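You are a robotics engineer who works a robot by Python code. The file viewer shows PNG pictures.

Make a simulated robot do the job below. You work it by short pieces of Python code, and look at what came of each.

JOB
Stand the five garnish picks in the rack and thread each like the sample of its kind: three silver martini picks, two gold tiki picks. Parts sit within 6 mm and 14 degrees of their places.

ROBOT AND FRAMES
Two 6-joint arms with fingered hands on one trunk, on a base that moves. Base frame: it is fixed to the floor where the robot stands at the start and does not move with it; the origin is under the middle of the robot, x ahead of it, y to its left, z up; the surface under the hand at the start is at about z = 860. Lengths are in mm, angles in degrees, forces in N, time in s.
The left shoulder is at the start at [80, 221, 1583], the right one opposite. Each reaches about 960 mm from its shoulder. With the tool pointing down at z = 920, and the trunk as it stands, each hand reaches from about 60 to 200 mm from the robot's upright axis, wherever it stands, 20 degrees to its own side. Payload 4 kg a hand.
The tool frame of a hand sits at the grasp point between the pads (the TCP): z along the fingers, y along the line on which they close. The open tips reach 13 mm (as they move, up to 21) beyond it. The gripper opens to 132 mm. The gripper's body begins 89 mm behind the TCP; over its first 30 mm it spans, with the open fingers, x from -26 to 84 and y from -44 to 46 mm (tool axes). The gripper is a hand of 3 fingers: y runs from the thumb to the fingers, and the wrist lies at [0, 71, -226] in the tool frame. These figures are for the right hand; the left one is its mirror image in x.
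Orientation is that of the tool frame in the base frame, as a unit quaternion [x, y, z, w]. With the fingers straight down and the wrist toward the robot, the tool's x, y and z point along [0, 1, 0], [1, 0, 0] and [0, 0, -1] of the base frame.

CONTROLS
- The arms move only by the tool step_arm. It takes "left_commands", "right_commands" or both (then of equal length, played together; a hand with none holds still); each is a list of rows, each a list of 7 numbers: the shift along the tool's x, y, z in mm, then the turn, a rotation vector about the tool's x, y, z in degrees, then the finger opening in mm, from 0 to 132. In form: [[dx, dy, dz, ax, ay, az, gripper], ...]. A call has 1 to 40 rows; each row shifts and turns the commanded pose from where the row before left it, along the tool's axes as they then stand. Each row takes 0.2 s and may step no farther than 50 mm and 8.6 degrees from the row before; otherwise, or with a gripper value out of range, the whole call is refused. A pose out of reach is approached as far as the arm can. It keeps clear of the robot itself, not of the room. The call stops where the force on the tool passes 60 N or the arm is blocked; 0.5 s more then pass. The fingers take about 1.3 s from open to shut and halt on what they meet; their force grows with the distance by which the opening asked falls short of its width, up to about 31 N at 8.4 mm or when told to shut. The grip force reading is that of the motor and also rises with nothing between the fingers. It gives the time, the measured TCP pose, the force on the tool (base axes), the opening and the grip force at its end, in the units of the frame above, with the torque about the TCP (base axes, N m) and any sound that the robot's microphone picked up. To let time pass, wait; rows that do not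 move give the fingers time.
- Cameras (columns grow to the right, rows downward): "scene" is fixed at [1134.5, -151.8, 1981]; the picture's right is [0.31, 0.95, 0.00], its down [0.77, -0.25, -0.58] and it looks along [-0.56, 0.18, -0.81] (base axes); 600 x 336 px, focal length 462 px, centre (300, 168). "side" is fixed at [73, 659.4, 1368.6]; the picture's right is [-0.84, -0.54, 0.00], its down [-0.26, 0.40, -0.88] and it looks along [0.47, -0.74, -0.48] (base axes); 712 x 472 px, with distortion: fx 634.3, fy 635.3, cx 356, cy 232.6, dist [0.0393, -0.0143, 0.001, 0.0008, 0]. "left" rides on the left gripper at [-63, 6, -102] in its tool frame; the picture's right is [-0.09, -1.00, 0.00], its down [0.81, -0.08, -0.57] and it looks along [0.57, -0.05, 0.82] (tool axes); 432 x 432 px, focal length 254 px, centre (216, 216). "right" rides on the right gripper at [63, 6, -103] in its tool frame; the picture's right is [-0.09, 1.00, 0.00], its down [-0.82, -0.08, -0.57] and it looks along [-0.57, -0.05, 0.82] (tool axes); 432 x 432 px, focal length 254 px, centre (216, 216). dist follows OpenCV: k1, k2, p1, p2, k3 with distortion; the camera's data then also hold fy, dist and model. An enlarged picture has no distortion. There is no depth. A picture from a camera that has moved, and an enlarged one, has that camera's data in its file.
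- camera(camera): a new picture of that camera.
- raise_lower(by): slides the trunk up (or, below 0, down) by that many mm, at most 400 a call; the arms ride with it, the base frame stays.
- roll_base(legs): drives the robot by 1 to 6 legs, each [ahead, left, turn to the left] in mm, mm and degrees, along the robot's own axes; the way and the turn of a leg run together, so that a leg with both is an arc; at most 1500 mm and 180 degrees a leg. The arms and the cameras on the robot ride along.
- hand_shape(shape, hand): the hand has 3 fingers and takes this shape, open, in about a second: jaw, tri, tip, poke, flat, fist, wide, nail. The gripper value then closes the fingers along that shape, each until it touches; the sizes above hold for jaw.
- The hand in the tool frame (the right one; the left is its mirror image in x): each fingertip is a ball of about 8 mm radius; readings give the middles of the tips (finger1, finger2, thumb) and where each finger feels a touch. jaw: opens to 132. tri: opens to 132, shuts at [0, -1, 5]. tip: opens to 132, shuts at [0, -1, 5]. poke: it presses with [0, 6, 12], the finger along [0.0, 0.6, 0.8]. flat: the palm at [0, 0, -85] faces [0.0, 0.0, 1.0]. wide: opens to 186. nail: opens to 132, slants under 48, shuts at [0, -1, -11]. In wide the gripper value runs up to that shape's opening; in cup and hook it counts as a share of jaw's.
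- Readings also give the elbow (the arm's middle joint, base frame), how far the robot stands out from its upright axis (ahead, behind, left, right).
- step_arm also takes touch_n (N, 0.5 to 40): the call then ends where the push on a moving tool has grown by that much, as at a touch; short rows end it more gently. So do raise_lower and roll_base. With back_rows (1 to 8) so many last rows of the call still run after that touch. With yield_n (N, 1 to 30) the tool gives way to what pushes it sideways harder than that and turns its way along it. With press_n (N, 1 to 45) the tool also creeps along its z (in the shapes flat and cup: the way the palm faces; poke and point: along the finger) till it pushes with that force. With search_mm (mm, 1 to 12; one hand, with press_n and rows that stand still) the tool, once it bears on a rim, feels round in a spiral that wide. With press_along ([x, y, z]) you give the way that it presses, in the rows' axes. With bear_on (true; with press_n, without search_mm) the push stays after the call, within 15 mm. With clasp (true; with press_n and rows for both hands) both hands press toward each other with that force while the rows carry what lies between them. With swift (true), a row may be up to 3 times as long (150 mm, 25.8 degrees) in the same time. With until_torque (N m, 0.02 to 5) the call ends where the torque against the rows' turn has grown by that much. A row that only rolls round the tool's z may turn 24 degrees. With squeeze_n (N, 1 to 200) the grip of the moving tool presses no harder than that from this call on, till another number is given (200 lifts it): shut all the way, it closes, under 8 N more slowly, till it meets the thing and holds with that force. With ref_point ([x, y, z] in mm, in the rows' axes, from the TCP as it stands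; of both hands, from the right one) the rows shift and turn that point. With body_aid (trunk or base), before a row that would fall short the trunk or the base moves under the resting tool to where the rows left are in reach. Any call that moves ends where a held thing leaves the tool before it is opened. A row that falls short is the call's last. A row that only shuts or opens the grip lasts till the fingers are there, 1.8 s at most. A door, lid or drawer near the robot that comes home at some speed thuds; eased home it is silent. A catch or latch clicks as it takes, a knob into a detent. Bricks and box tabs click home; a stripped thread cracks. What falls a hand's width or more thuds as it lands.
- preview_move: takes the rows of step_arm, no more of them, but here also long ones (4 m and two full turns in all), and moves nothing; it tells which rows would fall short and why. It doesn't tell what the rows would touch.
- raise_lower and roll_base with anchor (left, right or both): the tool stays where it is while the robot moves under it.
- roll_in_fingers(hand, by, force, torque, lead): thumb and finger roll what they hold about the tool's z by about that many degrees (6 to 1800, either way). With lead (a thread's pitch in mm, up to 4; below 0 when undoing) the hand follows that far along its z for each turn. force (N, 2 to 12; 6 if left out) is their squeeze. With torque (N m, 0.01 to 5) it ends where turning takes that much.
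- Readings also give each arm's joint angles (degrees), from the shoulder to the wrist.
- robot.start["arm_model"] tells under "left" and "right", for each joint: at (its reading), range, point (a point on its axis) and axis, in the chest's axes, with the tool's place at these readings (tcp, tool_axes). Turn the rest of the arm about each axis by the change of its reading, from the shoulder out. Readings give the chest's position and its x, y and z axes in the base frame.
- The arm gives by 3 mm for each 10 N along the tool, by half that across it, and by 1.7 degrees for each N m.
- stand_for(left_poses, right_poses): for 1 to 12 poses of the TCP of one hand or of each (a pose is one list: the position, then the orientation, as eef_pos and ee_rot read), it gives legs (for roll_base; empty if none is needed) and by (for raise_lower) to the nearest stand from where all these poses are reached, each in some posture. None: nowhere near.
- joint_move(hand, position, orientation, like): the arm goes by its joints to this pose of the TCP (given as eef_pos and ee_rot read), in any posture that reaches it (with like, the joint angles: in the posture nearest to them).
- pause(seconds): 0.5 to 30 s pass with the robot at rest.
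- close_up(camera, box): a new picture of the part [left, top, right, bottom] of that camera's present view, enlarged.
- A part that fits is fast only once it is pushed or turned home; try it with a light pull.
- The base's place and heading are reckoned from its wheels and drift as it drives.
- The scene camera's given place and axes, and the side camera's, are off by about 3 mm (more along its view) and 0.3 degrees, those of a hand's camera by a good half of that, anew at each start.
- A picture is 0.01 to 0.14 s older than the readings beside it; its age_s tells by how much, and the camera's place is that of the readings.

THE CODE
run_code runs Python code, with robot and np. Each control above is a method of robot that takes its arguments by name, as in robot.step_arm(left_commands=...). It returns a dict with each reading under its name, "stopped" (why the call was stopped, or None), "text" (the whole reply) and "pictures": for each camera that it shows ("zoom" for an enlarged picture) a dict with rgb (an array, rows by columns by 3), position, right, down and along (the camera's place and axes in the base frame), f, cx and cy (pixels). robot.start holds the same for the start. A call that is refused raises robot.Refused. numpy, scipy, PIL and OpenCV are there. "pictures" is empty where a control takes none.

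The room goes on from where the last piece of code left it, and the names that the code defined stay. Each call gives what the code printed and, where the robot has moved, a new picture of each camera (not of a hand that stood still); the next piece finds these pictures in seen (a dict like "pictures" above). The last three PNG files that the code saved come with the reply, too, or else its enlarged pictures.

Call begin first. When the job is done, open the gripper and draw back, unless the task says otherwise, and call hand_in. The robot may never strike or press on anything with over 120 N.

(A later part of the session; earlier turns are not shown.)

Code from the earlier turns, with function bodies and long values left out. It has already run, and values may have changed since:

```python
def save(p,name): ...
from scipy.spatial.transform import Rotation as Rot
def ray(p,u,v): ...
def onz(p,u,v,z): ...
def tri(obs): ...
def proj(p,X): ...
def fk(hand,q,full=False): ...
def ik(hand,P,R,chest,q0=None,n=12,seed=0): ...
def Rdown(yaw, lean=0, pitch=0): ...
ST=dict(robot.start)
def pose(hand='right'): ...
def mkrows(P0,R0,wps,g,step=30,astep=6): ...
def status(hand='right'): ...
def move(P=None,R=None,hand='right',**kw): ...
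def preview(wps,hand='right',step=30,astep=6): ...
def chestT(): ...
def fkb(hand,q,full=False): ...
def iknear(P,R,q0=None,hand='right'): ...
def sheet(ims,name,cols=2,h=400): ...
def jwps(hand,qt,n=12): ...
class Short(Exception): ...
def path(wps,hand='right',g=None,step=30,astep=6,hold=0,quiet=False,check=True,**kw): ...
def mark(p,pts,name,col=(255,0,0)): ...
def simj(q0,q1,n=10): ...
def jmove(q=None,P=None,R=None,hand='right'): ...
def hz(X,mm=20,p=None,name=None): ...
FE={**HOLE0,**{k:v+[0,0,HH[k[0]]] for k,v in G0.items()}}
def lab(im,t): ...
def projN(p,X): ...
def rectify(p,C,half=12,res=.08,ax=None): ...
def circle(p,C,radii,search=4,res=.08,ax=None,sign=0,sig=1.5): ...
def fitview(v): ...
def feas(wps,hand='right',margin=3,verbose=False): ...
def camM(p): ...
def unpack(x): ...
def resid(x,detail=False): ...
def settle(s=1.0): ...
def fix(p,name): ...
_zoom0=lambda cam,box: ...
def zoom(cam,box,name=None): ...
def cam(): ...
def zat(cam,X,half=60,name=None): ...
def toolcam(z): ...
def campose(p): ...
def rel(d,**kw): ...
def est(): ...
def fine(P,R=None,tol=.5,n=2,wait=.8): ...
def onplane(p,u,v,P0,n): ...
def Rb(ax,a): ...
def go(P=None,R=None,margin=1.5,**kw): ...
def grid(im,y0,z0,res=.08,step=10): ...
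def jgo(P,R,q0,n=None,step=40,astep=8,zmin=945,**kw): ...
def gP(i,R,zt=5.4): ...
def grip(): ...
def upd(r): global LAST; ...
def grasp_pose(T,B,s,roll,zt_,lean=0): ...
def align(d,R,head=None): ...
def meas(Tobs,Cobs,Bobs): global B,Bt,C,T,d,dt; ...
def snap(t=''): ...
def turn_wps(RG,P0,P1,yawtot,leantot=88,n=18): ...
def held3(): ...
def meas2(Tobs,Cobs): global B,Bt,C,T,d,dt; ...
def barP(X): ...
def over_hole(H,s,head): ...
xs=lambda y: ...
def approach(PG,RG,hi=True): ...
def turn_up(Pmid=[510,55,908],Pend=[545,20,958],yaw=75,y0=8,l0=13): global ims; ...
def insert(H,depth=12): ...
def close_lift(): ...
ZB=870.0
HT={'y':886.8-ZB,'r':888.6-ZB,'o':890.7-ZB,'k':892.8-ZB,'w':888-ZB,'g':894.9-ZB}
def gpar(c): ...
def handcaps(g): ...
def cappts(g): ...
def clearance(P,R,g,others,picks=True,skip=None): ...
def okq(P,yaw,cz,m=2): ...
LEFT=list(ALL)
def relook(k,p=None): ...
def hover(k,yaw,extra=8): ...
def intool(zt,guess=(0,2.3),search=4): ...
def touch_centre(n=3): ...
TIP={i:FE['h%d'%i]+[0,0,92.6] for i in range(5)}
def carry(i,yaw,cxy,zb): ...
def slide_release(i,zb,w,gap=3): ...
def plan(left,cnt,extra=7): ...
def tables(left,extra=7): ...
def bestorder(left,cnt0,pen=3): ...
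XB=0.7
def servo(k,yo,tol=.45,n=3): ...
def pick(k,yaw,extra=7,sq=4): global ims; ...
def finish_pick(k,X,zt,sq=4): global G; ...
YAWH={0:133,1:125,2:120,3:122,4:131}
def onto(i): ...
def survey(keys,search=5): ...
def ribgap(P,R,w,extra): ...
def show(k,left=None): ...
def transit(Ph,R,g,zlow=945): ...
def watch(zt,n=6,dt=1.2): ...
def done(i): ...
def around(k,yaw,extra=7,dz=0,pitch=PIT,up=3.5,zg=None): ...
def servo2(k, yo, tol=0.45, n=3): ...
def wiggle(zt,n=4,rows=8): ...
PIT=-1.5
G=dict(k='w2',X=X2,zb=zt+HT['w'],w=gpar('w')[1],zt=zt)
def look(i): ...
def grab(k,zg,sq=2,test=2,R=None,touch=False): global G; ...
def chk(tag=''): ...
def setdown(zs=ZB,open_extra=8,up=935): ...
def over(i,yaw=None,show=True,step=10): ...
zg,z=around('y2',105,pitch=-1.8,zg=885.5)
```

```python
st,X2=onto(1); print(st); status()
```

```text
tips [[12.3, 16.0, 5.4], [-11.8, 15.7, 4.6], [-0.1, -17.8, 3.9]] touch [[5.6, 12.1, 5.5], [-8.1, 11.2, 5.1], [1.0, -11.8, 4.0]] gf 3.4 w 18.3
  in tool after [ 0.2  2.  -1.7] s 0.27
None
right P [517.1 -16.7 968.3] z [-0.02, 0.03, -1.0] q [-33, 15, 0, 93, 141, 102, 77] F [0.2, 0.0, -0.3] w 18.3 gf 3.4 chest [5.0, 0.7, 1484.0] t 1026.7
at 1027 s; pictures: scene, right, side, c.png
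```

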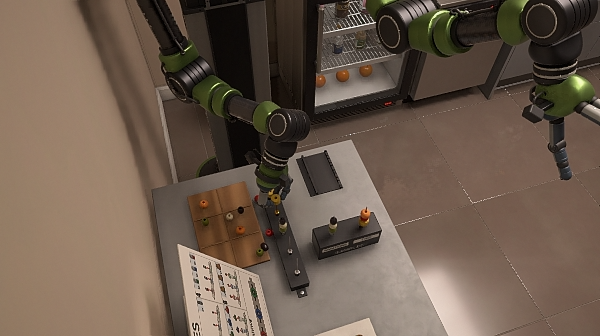

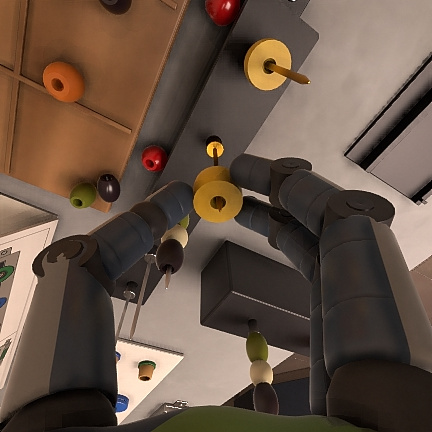

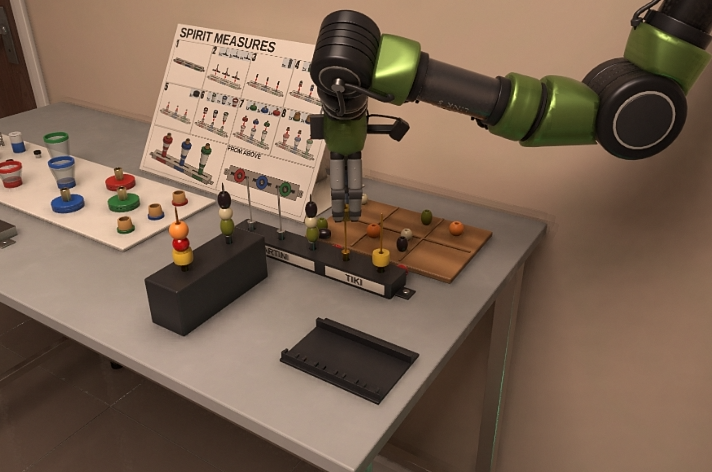

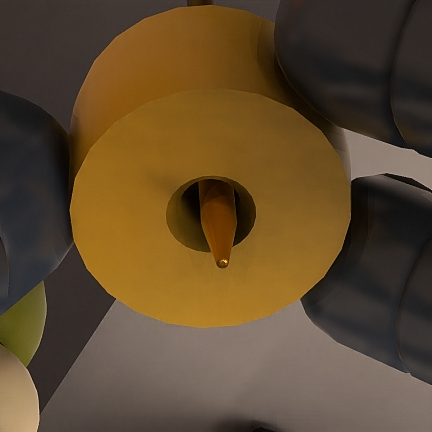

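```python
z=done(1); b=zat('side',[520,-15,920],90); sheet([z['rgb'],b['rgb']],'c.png',cols=2,h=400)
zg,z=around('g3',110,pitch=-1.8,zg=888.3,up=2)
grab('g3',888.3,sq=2,test=1)
```

```text
right P [516.3 -17.4 917.3] z [-0.02, 0.03, -1.0] q [-33, 14, 0, 85, 142, 96, 82] F [-0.5, 0.4, 0.8] w 17.4 gf 2.9 chest [5.0, 0.7, 1484.0] t 1030.8
tips [[12.3, 16.0, 5.4], [-11.8, 15.7, 4.6], [-0.1, -17.8, 3.9]] touch [[6.5, 11.5, 5.3], [-8.3, 10.0, 5.3], [0.7, -10.8, 5.2]] gf 2.9 w 17.4
  servo z 916.9 err [0.  0.4] r 3.7 s 0.28
tips [[11.7, 19.3, 4.8], [-12.2, 18.9, 4.6], [0.3, -21.0, 4.6]] touch None gf 0.0 w 24.7
  servo z 890.5 err [-0.2  0.9] r 3.7 s 0.28
  servo z 890.4 err [ 0.5 -0. ] r 3.8 s 0.28
  servo z 890.5 err [-0.   0.1] r 3.8 s 0.28
  at [ 479.8 -207.6  887.7] touch None [-0.2, -0.2, 0.0] [ 1.9  3.5 -6.8]
  shut [ 1.2  2.7 -6.8]
tips [[11.4, 12.4, 5.0], [-12.4, 13.8, 5.1], [0.4, -14.9, 4.6]] touch [[7.6, 7.9, 6.2], [-7.6, 8.5, 5.7], [-0.4, -6.8, 5.4]] gf 1.8 w 10.9
  t 2.0 [1.2 2.9] s 0.28 z 891.7 w 10.9 gf 2.2 True
  G {'k': 'g3', 'X': array([ 1. ,  2.9, -6.4]), 'zb': np.float64(18.504326605493734), 'w': np.float64(15.51640786499874), 'zt': np.float64(-6.395673394506244), 'pitch': -1.8646808207885275, 'off': array([0.2, 0.3, 0. ])}
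at 1052 s; pictures: scene, right, side, c.png, a.png
```

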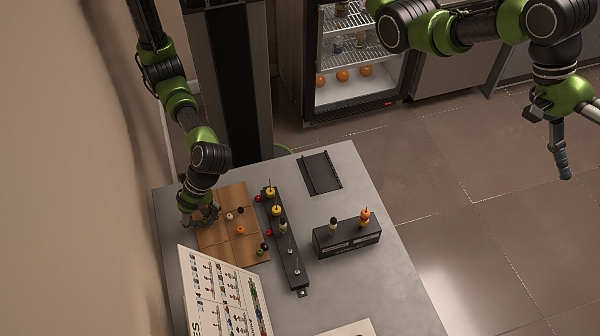

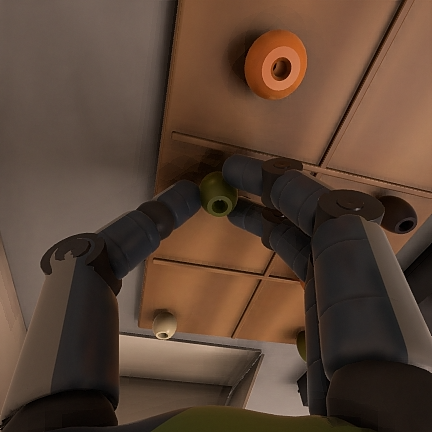

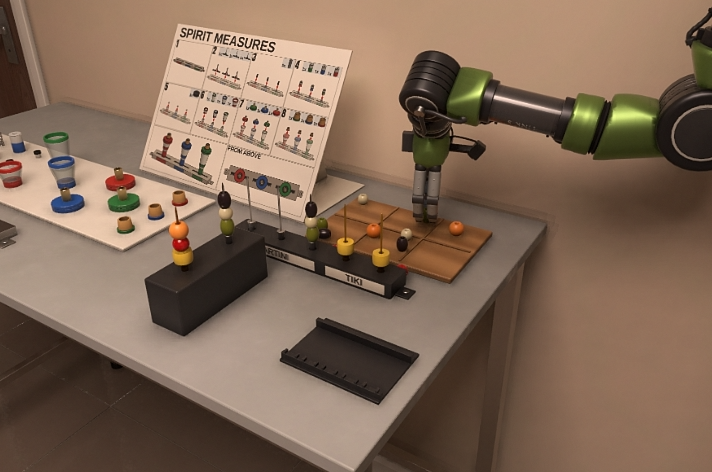

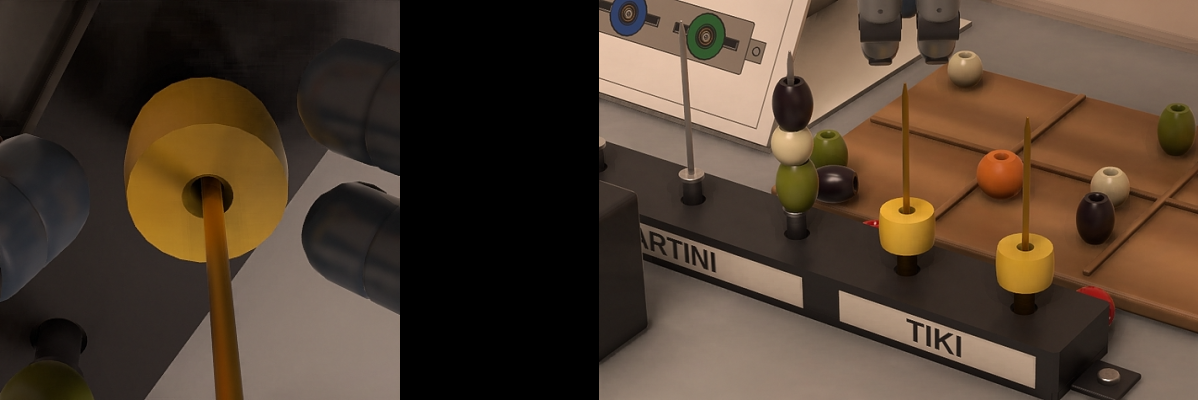

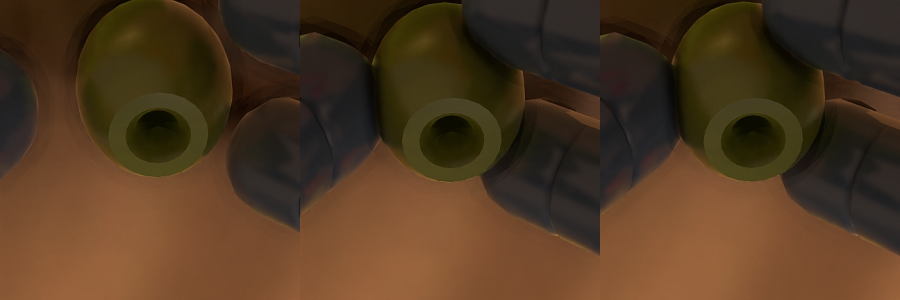

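```python
over(4)
```

```text
up t 1053.4 [0.92 2.90] s 0.28 z 925.2 w 10.9 [[11.4, 12.4, 5.0], [-12.4, 13.8, 5.1], [0.4, -14.9, 4.6]] True
  high t 1055.9 [0.92 2.90] s 0.28 z 1006.9 w 10.9 [[11.4, 12.4, 5.0], [-12.4, 13.8, 5.1], [0.4, -14.9, 4.6]] True
  across t 1062.2 [1.00 2.90] s 0.28 z 1009.8 w 10.9 [[11.4, 12.4, 5.0], [-12.4, 13.8, 5.1], [0.4, -14.9, 4.6]] True
  over t 1063.1 [1.00 2.90] s 0.28 z 998.9 w 10.9 [[11.4, 12.4, 5.0], [-12.4, 13.8, 5.1], [0.4, -14.9, 4.6]] True
  aim [698.6 -17.1 999.8] at [ 698.7  -16.8 1000.6]
at 1066 s; pictures: scene, right, side, b.png
```

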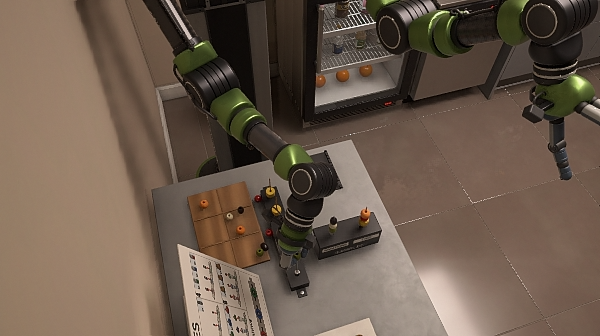

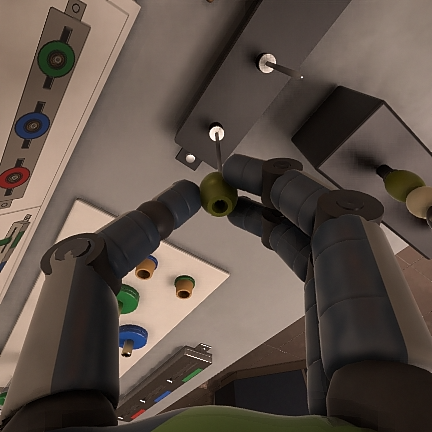

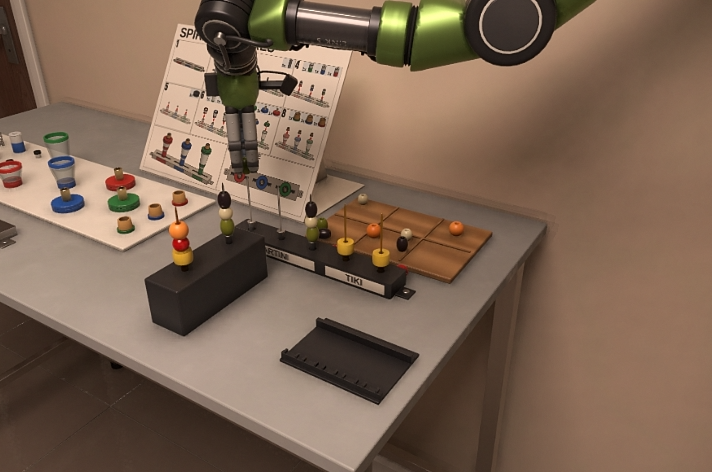

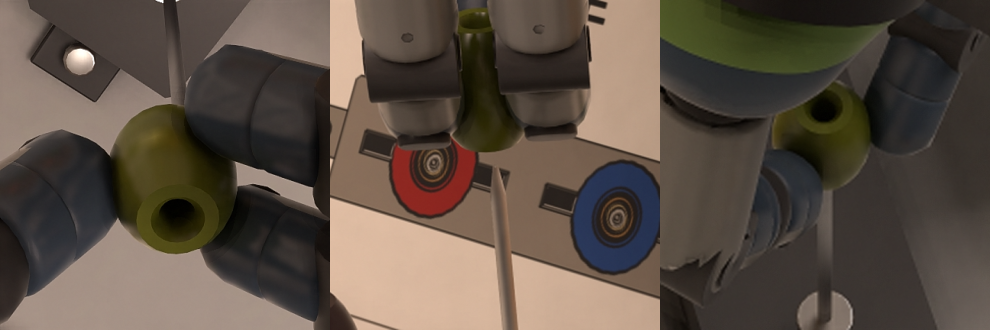

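```python
rel([-1.4,1.2,0],quiet=True); settle(.6); print(est()[0]); look(4)
```

```text
[697.2 -16.9 998.8]
at 1067 s; pictures: scene, side, b.png
```

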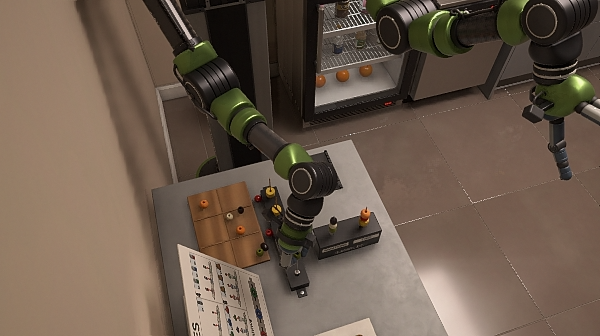

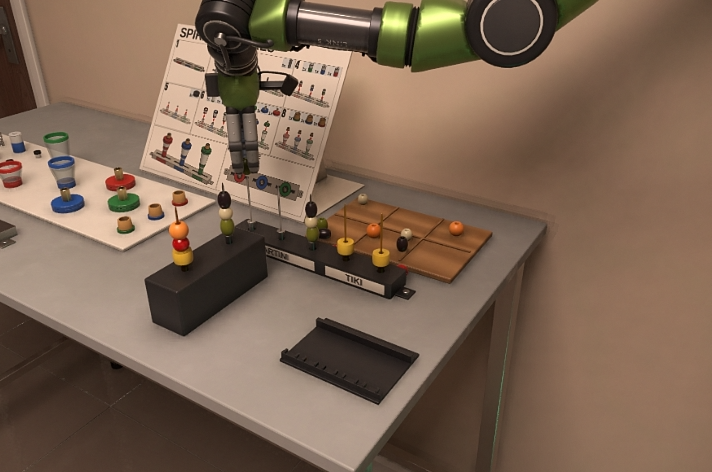

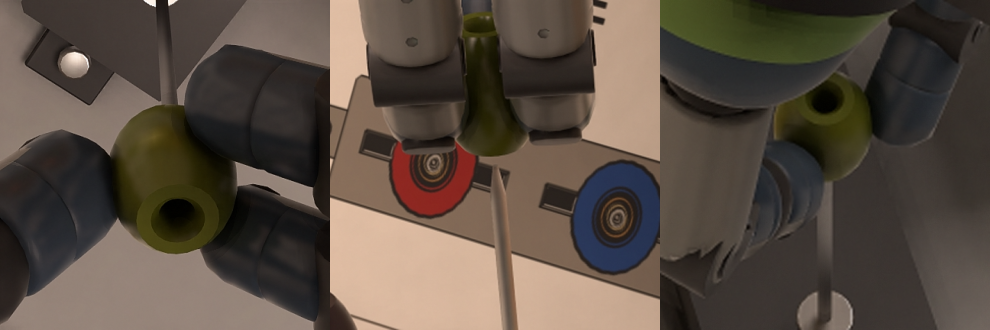

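```python
st,X2=onto(4); print(st); status()
```

```text
tips [[11.4, 12.4, 5.0], [-12.4, 13.8, 5.1], [0.4, -14.9, 4.6]] touch [[6.8, 7.8, 5.6], [-7.1, 8.6, 6.4], [0.2, -7.1, 5.2]] gf 1.5 w 10.9
  in tool after [ 0.9  2.9 -6.4] s 0.27
None
right P [696.3 -15.4 963.2] z [-0.02, 0.02, -1.0] q [-24, 43, 0, 47, 143, 79, 77] F [-0.2, -0.1, 0.5] w 10.9 gf 1.5 chest [5.5, 0.7, 1483.9] t 1073.1
at 1073 s; pictures: scene, right, side, c.png
```

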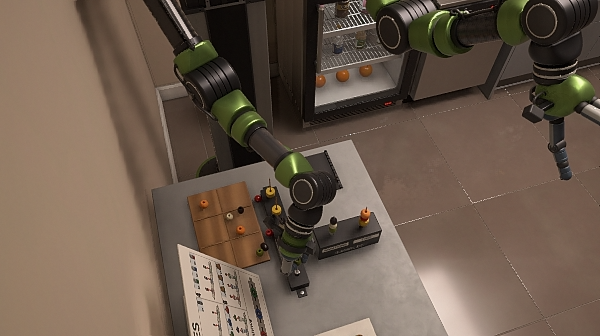

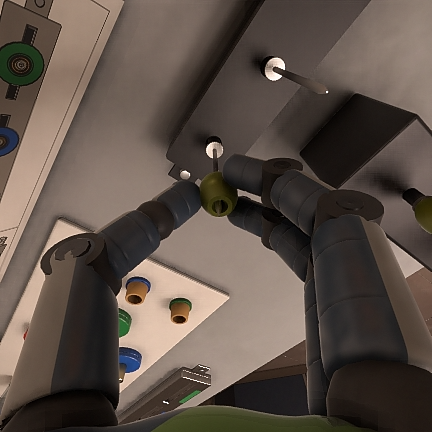

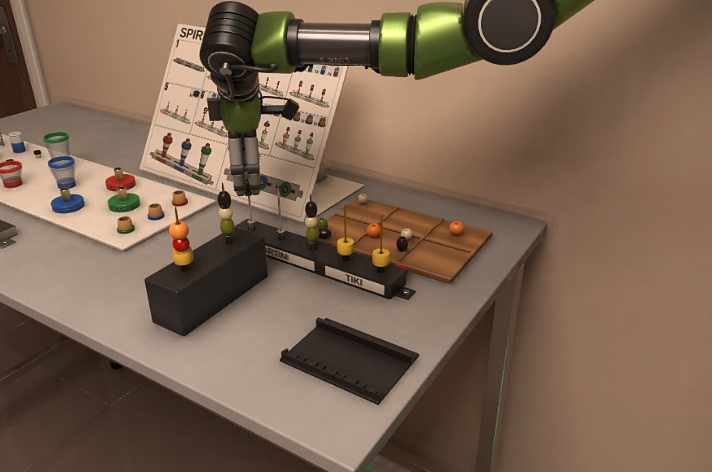

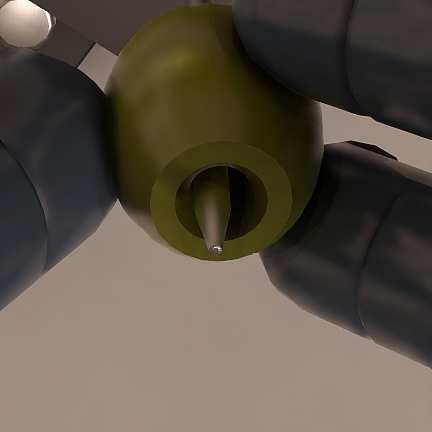

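```python
z=done(4); b=zat('side',[640,-15,920],90); sheet([z['rgb'],b['rgb']],'c.png',cols=2,h=400)
def pathclear(wps,g,others=[],start=None,skip=None):
    P,R=start or pose(); best=(99,'')
    for P1,R1 in wps:
        P1=np.array(P1,float); R1=R if R1 is None else R1; rv=Rot.from_matrix(R.T@R1).as_rotvec()
        for s in np.linspace(0,1,9)[1:]:
            c=clearance(P+(P1-P)*s,R@Rot.from_rotvec(rv*s).as_matrix(),g,others,skip=skip); best=min(best,(round(float(c[0]),1),c[1],np.round(P+(P1-P)*s).tolist()))
        P,R=P1,R1
    return best
R=Rdown(135,0,-1.8)
print(pathclear([([560,-150,1005],Rdown(135)),([609,-217,945],R),([609,-217,885],R),([609,-217,925],R),([590,-150,1005],Rdown(130))],22))
print(pathclear([([560,-150,1005],Rdown(135)),([590,-200,945],R),([609,-217,910],R),([609,-217,885],R),([609,-217,905],R),([570,-180,925],R),([570,-150,1005],Rdown(130))],22))
```

```text
right P [696.9 -14.8 922.3] z [-0.02, 0.02, -1.0] q [-24, 46, 0, 34, 141, 71, 83] F [-0.7, -0.1, 0.6] w 10.9 gf 2.1 chest [5.6, 0.8, 1483.9] t 1076.9
tips [[11.4, 12.4, 5.0], [-12.4, 13.8, 5.1], [0.4, -14.9, 4.6]] touch [[7.0, 7.8, 5.4], [-6.7, 7.4, 5.9], [0.2, -6.5, 5.2]] gf 2.1 w 10.9
(7.7, 'card', [609.0, -217.0, 885.0])
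(7.7, 'card', [609.0, -217.0, 885.0])
at 1082 s; pictures: scene, right, side, c.png
```

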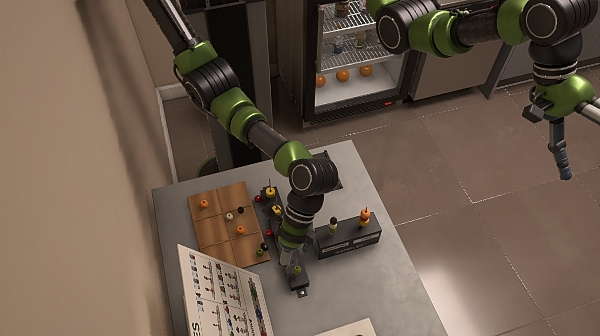

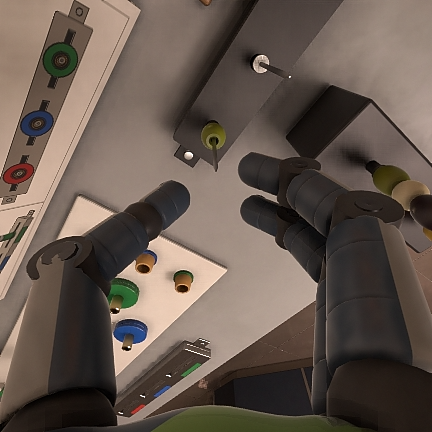

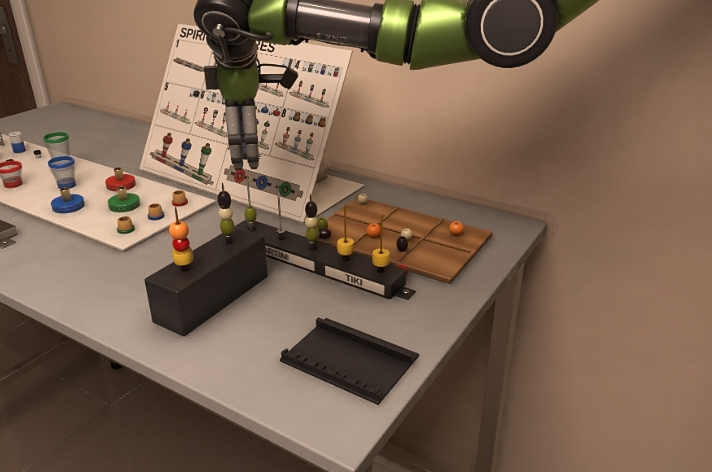

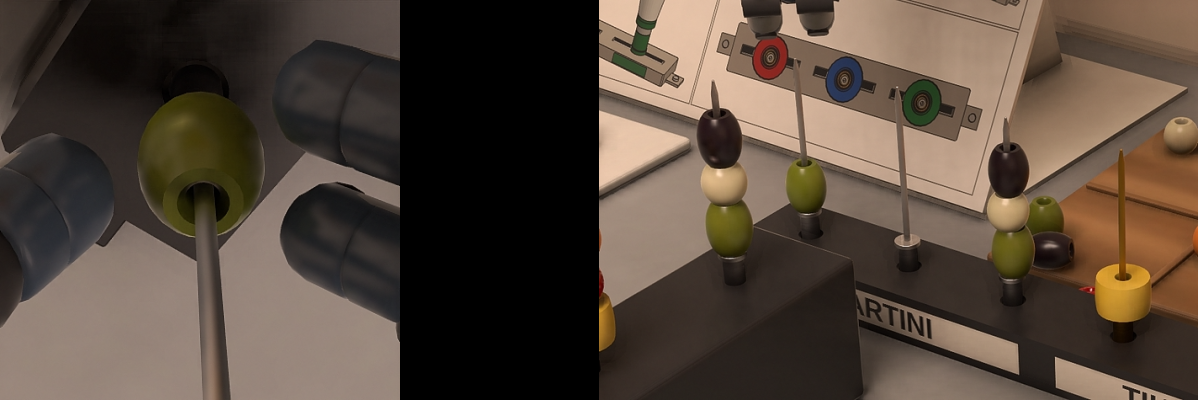

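```python
R=Rdown(135,0,-1.8)
wps=[([560,-150,1005],Rdown(135)),([590,-205,935],R)]
assert feas(wps,margin=1); path(wps,g=21.6,step=22,astep=5,quiet=True)
r=move([608,-217,912],R,step=5,touch_n=2,quiet=True); print(r.get('stopped')); status()
a=zat('side',[650,-200,1000],90); b=zat('scene',[650,-200,1000],60); sheet([a['rgb'],b['rgb']],'c.png',cols=2,h=400)
```

```text
None
right P [ 607.2 -214.9  913.4] z [-0.02, 0.02, -1.0] q [-6, 16, 0, 82, 150, 74, 54] F [-0.6, -0.2, 0.0] w 21.8 gf 0.1 chest [5.8, 0.6, 1484.7] t 1086.7
at 1087 s; pictures: scene, right, side, c.png
```

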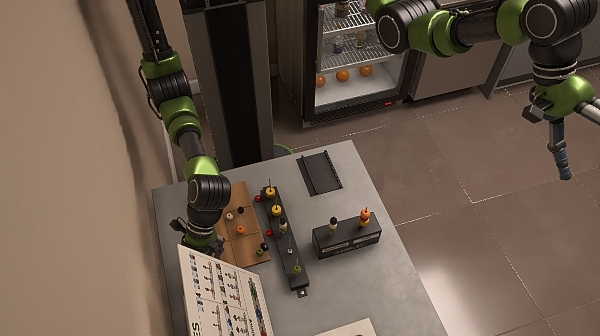

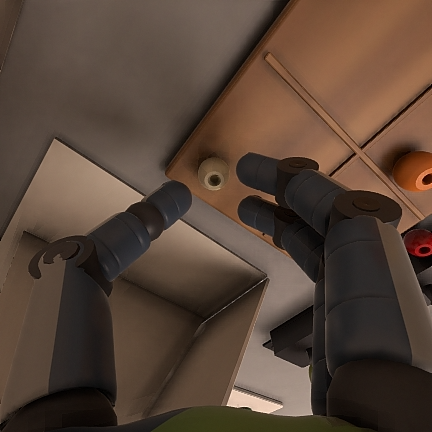

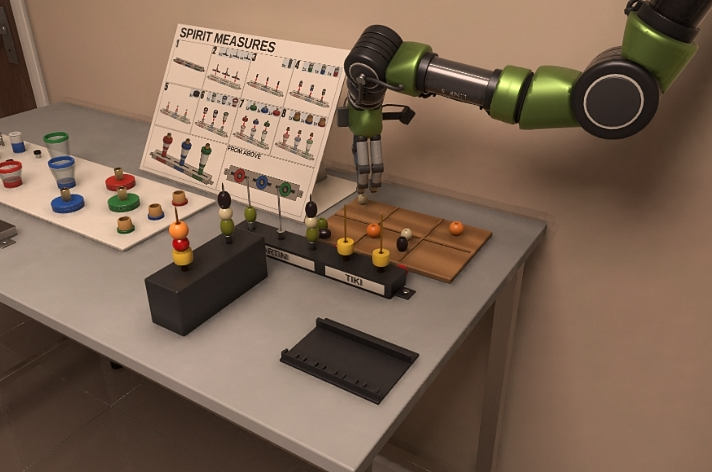

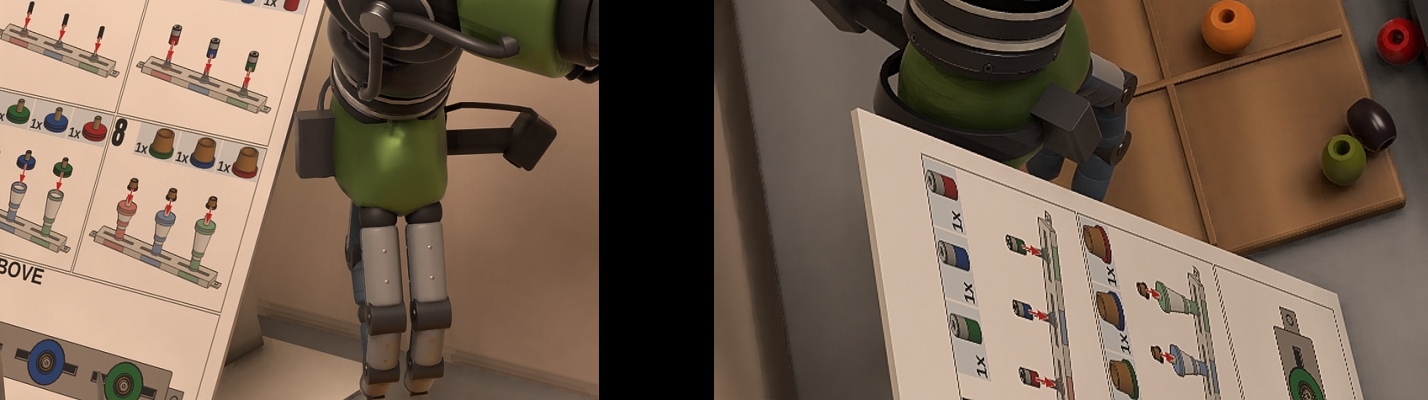

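```python
yo,w=gpar('w')
servo2('w3',yo+.6,.7,2)
r=rel([0,0,888.5-est()[0][2]],step=2.5,touch_n=2,quiet=True); print(r.get('stopped')); grip()
servo2('w3',yo+.6,.5,2)
grab('w3',885.2,sq=2,test=1,touch=True)
```

```text
servo z 913.1 err [3.4 0.2] r 3.8 s 0.28
  servo z 912.7 err [-0.1 -0.1] r 3.7 s 0.28
None
tips [[12.1, 18.9, 5.6], [-12.3, 18.7, 6.7], [0.1, -19.6, 4.6]] touch None gf 0.0 w 21.8
  servo z 888.8 err [-0.8 -0.4] r 3.8 s 0.27
  servo z 887.7 err [-0.  -1.1] r 3.7 s 0.28
  servo z 889.7 err [0.2 1.1] r 3.8 s 0.27
  at [ 610.8 -218.   884.8] touch [None, None, [-0.8, -20.6, 14.1]] [0.1, 0.2, 3.2] [ 0.2  4.3 -3.2]
  shut [ 1.5  2.1 -3.2]
tips [[12.3, 11.9, 4.8], [-12.5, 10.7, 4.7], [-0.2, -14.3, 4.1]] touch [[7.3, 7.3, 5.5], [-7.3, 7.3, 5.5], [-0.4, -6.6, 5.4]] gf 2.3 w 9.7
  t 1.6 [2.  2.3] s 0.27 z 889.0 w 8.8 gf 2.1 True
  G {'k': 'w3', 'X': array([ 1.3,  2.3, -2.2]), 'zb': np.float64(15.79542235819868), 'w': np.float64(14.574781551544866), 'zt': np.float64(-2.2045776418013205), 'pitch': -1.6827865188394673, 'off': array([-0.4,  0.7,  0. ])}
at 1100 s; pictures: scene, right, side, a.png
```

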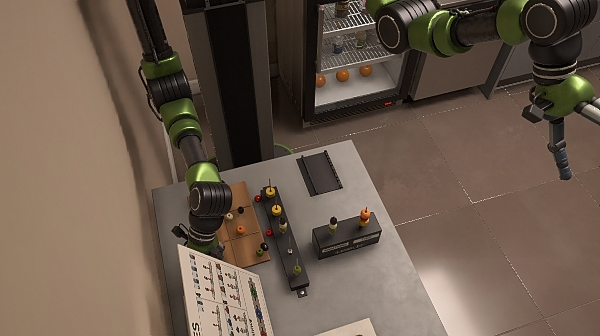

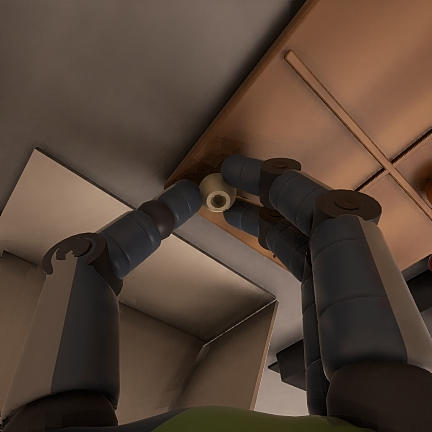

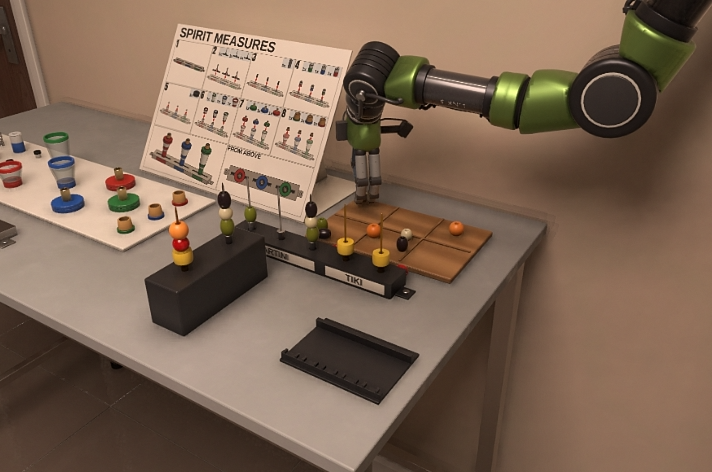

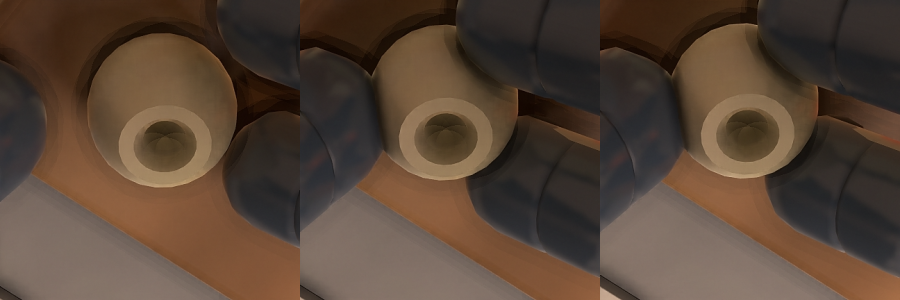

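```python
G['off']=np.zeros(3)
chk('start')
move([590,-200,890],step=4,quiet=True); chk('low')
move([575,-190,890],step=10,quiet=True); chk('low2')
move([590,-190,890],step=10,quiet=True); chk('low3')
save(intool(G['zt'])[4],'a.png')
```

```text
start t 1100.0 [1.32 2.34] s 0.27 z 889.0 w 8.8 [[12.2, 12.6, 6.7], [-12.5, 10.7, 4.7], [-0.2, -14.3, 4.1]] True
low t 1101.9 [1.40 2.10] s 0.27 z 888.8 w 7.6 [[12.2, 12.6, 6.7], [-12.5, 10.7, 4.7], [0.4, -14.7, 3.4]] True
low2 t 1102.8 [1.48 1.54] s 0.27 z 888.9 w 7.7 [[12.2, 12.6, 6.7], [-12.5, 10.7, 4.7], [0.7, -15.2, 4.8]] True
low3 t 1103.6 [1.48 1.54] s 0.27 z 891.3 w 7.7 [[12.2, 12.6, 6.7], [-12.5, 10.7, 4.7], [0.7, -15.2, 4.8]] True
at 1104 s; pictures: scene, right, side, a.png
```

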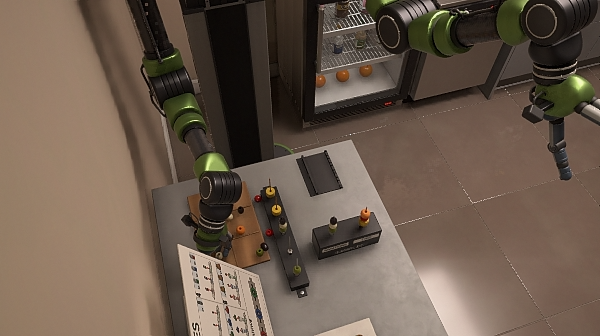

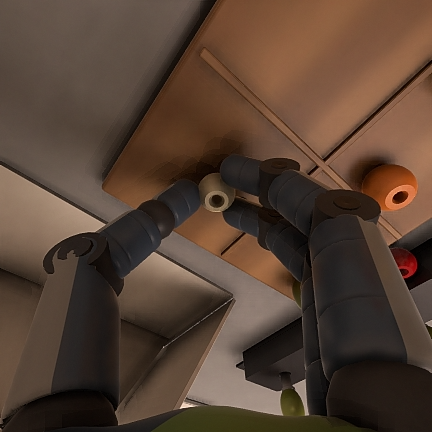

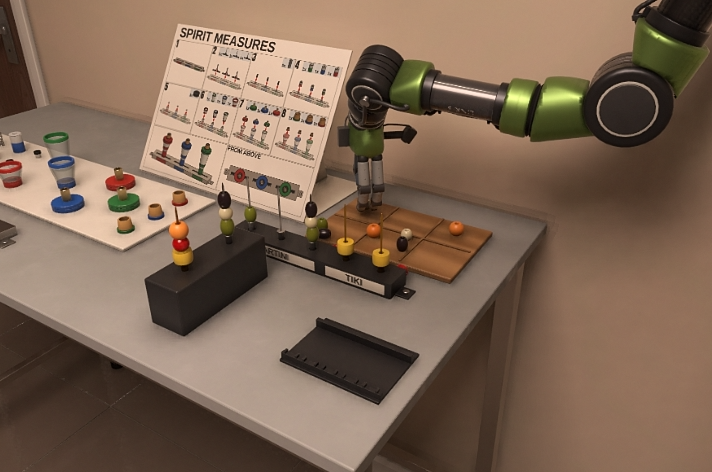

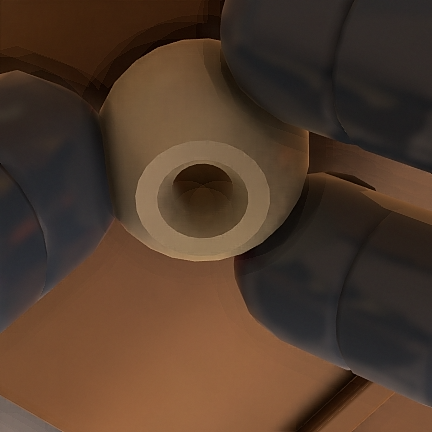

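```python
G['X']=intool(G['zt'])[0]
move([590,-190,900],step=10,quiet=True); chk('up10')
move([590,-190,890],step=10,quiet=True); chk('down10')
move([575,-205,890],step=11,quiet=True); chk('-x-y')
move([595,-185,890],step=11,quiet=True); chk('+x+y')
move([575,-185,890],step=11,quiet=True); chk('-x')
move([595,-205,890],step=11,quiet=True); chk('+x-y')
move([580,-190,890],step=11,quiet=True); chk('-x+y')
settle(3); chk('rest'); grip()
save(intool(G['zt'])[4],'a.png')
```

```text
up10 t 1104.2 [1.48 1.54] s 0.27 z 897.9 w 7.7 [[12.2, 12.6, 6.7], [-12.5, 10.7, 4.7], [0.7, -15.2, 4.8]] True
down10 t 1104.8 [1.48 1.54] s 0.27 z 890.6 w 7.7 [[12.2, 12.6, 6.7], [-12.5, 10.7, 4.7], [0.7, -15.2, 4.8]] True
-x-y t 1105.8 [1.48 1.54] s 0.27 z 890.8 w 7.7 [[12.2, 12.6, 6.7], [-12.5, 10.7, 4.7], [0.7, -15.2, 4.8]] True
+x+y t 1106.8 [1.48 1.54] s 0.27 z 889.8 w 7.7 [[12.2, 12.6, 6.7], [-12.5, 10.7, 4.7], [0.7, -15.2, 4.8]] True
-x t 1107.7 [1.32 1.94] s 0.27 z 889.6 w 7.1 [[12.2, 12.6, 6.7], [-11.8, 11.7, 5.5], [0.7, -15.2, 4.8]] True
+x-y t 1108.8 [1.32 1.94] s 0.27 z 889.3 w 7.1 [[12.2, 12.6, 6.7], [-11.8, 11.7, 5.5], [0.7, -15.2, 4.8]] True
-x+y t 1109.7 [1.24 1.78] s 0.27 z 891.3 w 7.4 [[12.1, 12.3, 5.1], [-12.9, 10.7, 6.3], [0.7, -15.2, 4.8]] True
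rest t 1112.7 [1.24 1.78] s 0.27 z 891.3 w 7.4 [[12.1, 12.3, 5.1], [-12.9, 10.7, 6.3], [0.7, -15.2, 4.8]] True
tips [[12.1, 12.3, 5.1], [-12.9, 10.7, 6.3], [0.7, -15.2, 4.8]] touch [[6.8, 7.0, 6.9], [-7.4, 7.1, 7.5], [0.0, -7.1, 5.3]] gf 2.0 w 7.4
at 1113 s; pictures: scene, right, side, a.png
```

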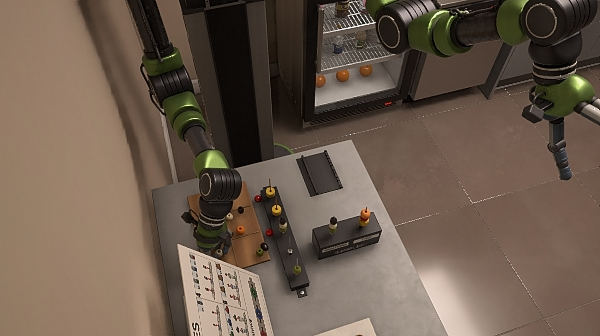

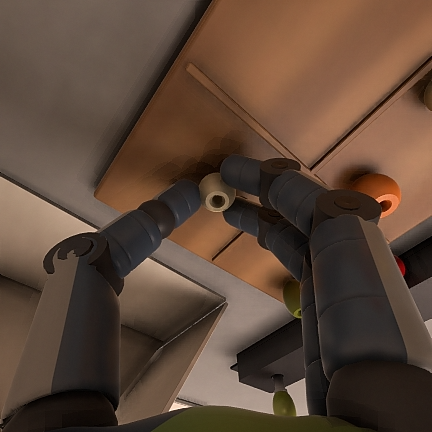

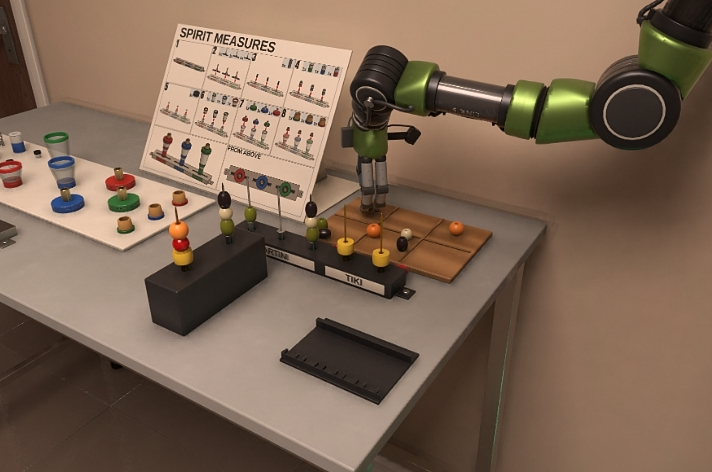

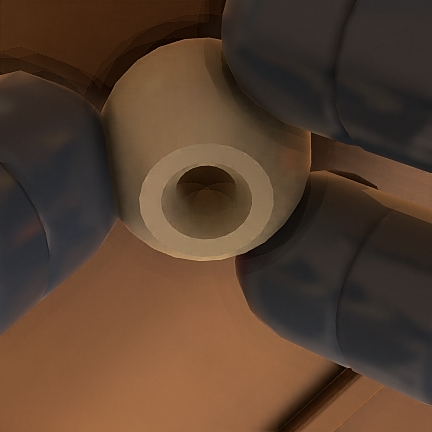

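```python
def shake(d=9,n=1,z=None):
    P=pose()[0].copy(); P[2]=z or P[2]+1.5; X0=chk('  s0'); m=0
    for j in range(n):
        for v in [(d,0),(-d,0),(0,d),(0,-d),(0,0)]:
            move(P+[v[0],v[1],0],step=11,quiet=True); X=intool(G['zt'])[0]; m=max(m,np.abs(X-X0).max()); print('[%.2f %.2f]'%tuple(X[:2]),end=' ')
            if not held3() or m>2: raise Short('slipping')
    print(' max %.2f'%m); grip(); return m
def regrip(k,yaw,zg,sq=2,pitch=-1.8,extra=7):
    yo,w=gpar(k[0]); R=Rdown(yaw,0,pitch); c=FE[k]
    go(np.r_[c[:2],c[2]+21]-R@np.array([XB,yo+.6,0])*[1,1,0],R,g=w+extra,step=10,astep=5,quiet=True)
    servo2(k,yo+.6,.7,2)
    rel([0,0,zg+3-est()[0][2]],step=2.5,touch_n=3,quiet=True)
    servo2(k,yo+.6,.5,2)
    grab(k,zg,sq=sq,test=1)
move([583,-192,891],Rdown(120,0,-1.8),step=4,astep=3,quiet=True); chk('turned')
setdown(up=912)
regrip('w3',120,885.6)
shake()
```

```text
turned t 1114.3 [1.24 1.78] s 0.26 z 890.7 w 7.4 [[12.1, 12.3, 5.1], [-12.9, 10.7, 6.3], [0.7, -15.2, 4.8]] True
  down at [ 583.4 -191.   886. ] want 885.4954223581988 [-0.5, 0.5, 1.4] [ 1.2  1.8 -2.2]
w3 [ 0.4 -1.5  0. ] 0.28 | 
  now w3 [ 581.8 -191.7  888. ]
  servo z 909.5 err [-0.9  0.3] r 3.7 s 0.28
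  servo z 909.1 err [-0.6  0.4] r 3.7 s 0.28
  servo z 887.9 err [-1.  -0.3] r 3.7 s 0.26
  servo z 888.0 err [0.3 0.3] r 3.7 s 0.27
  at [ 583.2 -194.5  886. ] touch None [-1.0, 0.0, 1.0] [-0.4  3.5 -2. ]
  shut [ 0.8  2.9 -2. ]
tips [[12.0, 12.1, 6.9], [-12.2, 13.0, 5.5], [0.5, -14.4, 3.7]] touch [[6.8, 7.1, 5.6], [-7.0, 7.7, 5.9], [0.4, -6.7, 6.2]] gf 2.1 w 7.9
  t 2.0 [0.8 2.9] s 0.26 z 888.3 w 7.9 gf 2.0 True
  G {'k': 'w3', 'X': array([ 0.8,  2.9, -1.9]), 'zb': np.float64(16.09176252342631), 'w': np.float64(14.574781551544866), 'zt': np.float64(-1.90823747657369), 'pitch': -1.468927897668748, 'off': array([-0.4,  0.2,  0. ])}
  s0 t 1132.5 [0.76 2.90] s 0.26 z 888.3 w 7.9 [[12.0, 12.1, 6.9], [-12.2, 13.0, 5.5], [0.5, -14.4, 3.7]] True
[0.84 2.98] [0.84 2.98] [0.84 2.98] [0.84 2.98] [0.76 2.90]  max 0.08
tips [[12.0, 12.1, 6.9], [-12.2, 13.0, 5.5], [0.5, -14.4, 3.7]] touch [[6.7, 6.0, 6.8], [-7.5, 7.3, 5.9], [-0.6, -5.8, 4.8]] gf 1.9 w 7.9
at 1136 s; pictures: scene, right, side, a.png
```

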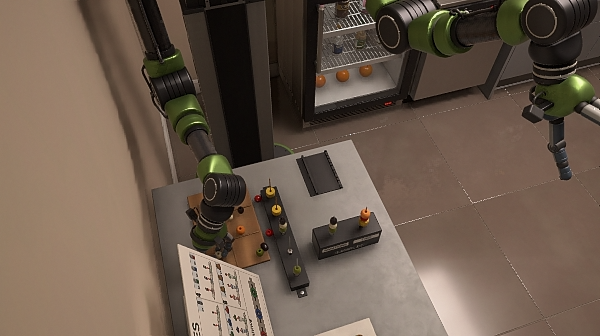

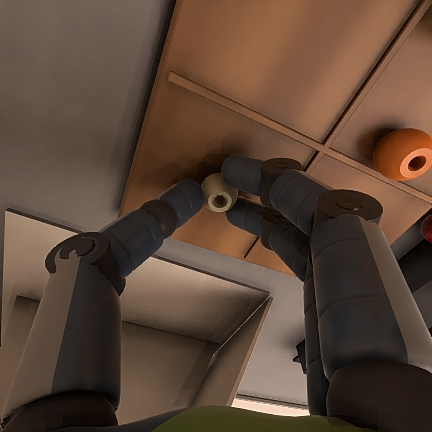

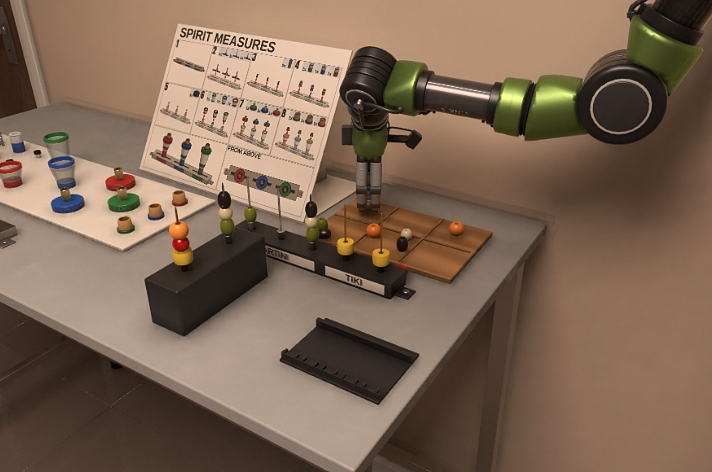

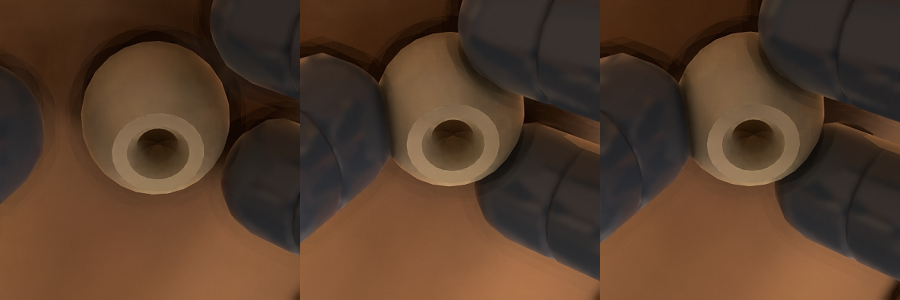

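```python
TIP[4]=TIP[4]+[-1,.7,0]; G['off']=np.zeros(3)
over(4)
```

```text
up t 1137.8 [0.92 2.98] s 0.27 z 924.3 w 7.9 [[12.0, 12.1, 6.9], [-12.2, 13.0, 5.5], [0.5, -14.4, 3.7]] True
  high t 1140.3 [0.92 2.98] s 0.28 z 1005.7 w 7.9 [[12.0, 12.1, 6.9], [-12.2, 13.0, 5.5], [0.5, -14.4, 3.7]] True
  across t 1144.5 [0.92 3.06] s 0.27 z 1005.2 w 7.9 [[12.3, 11.9, 5.3], [-12.2, 13.0, 5.5], [0.5, -14.4, 3.7]] True
  over t 1145.5 [1.00 3.06] s 0.27 z 995.2 w 7.9 [[12.3, 11.9, 5.3], [-12.2, 13.0, 5.5], [0.5, -14.4, 3.7]] True
  aim [697.3 -16.6 997.4] at [697.5 -17.7 997. ]
at 1149 s; pictures: scene, right, side, b.png
```

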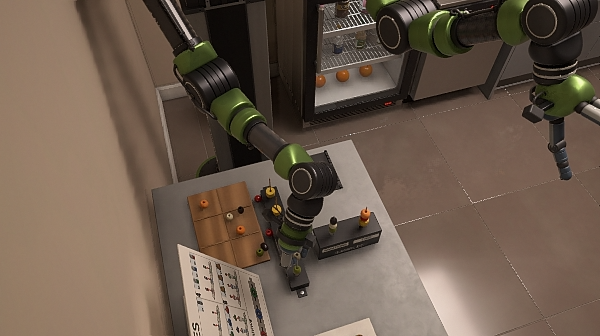

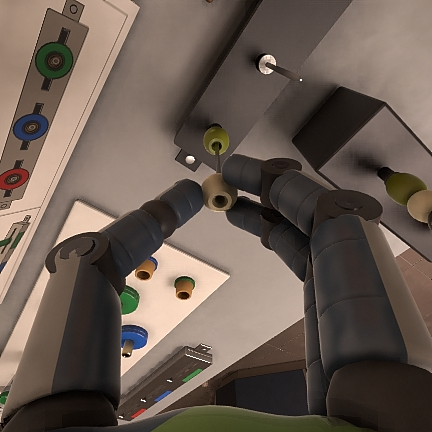

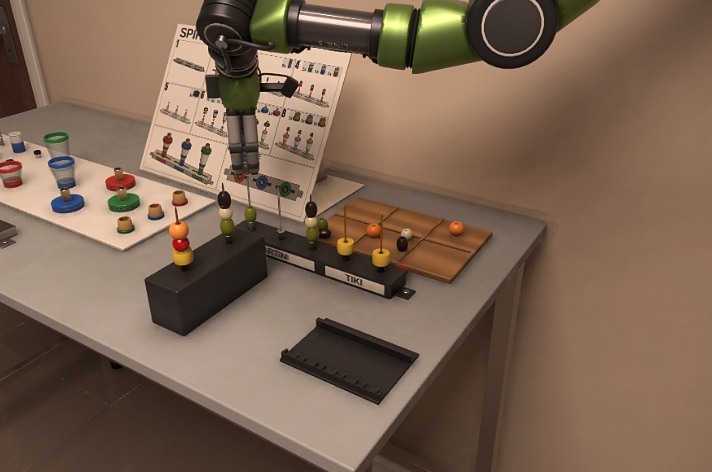

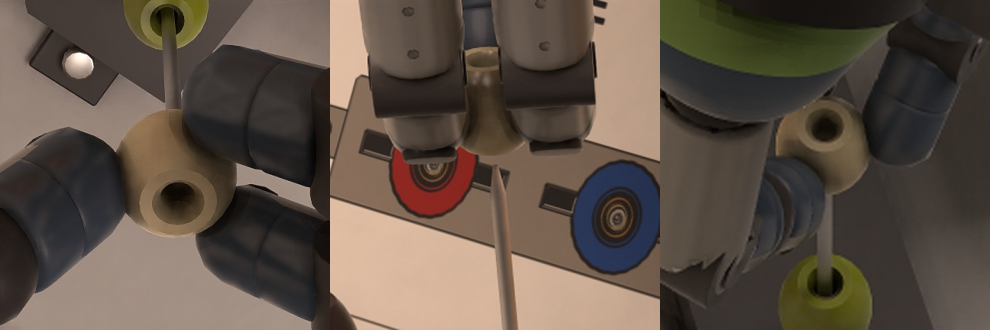

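```python
st,X2=onto(4); print(st); status()
```

```text
tips [[12.3, 11.9, 5.3], [-12.2, 13.0, 5.5], [0.5, -14.4, 3.7]] touch [[6.6, 7.3, 5.9], [-7.3, 8.0, 5.4], [-0.2, -6.0, 5.3]] gf 1.7 w 7.9
  in tool after [ 0.9  3.1 -1.9] s 0.28
None
right P [696.9 -15.  968.7] z [-0.02, 0.02, -1.0] q [-24, 42, 0, 49, 143, 80, 76] F [1.0, 0.9, -0.3] w 7.9 gf 1.7 chest [6.1, 1.4, 1484.7] t 1153.6
at 1154 s; pictures: scene, right, side, c.png
```

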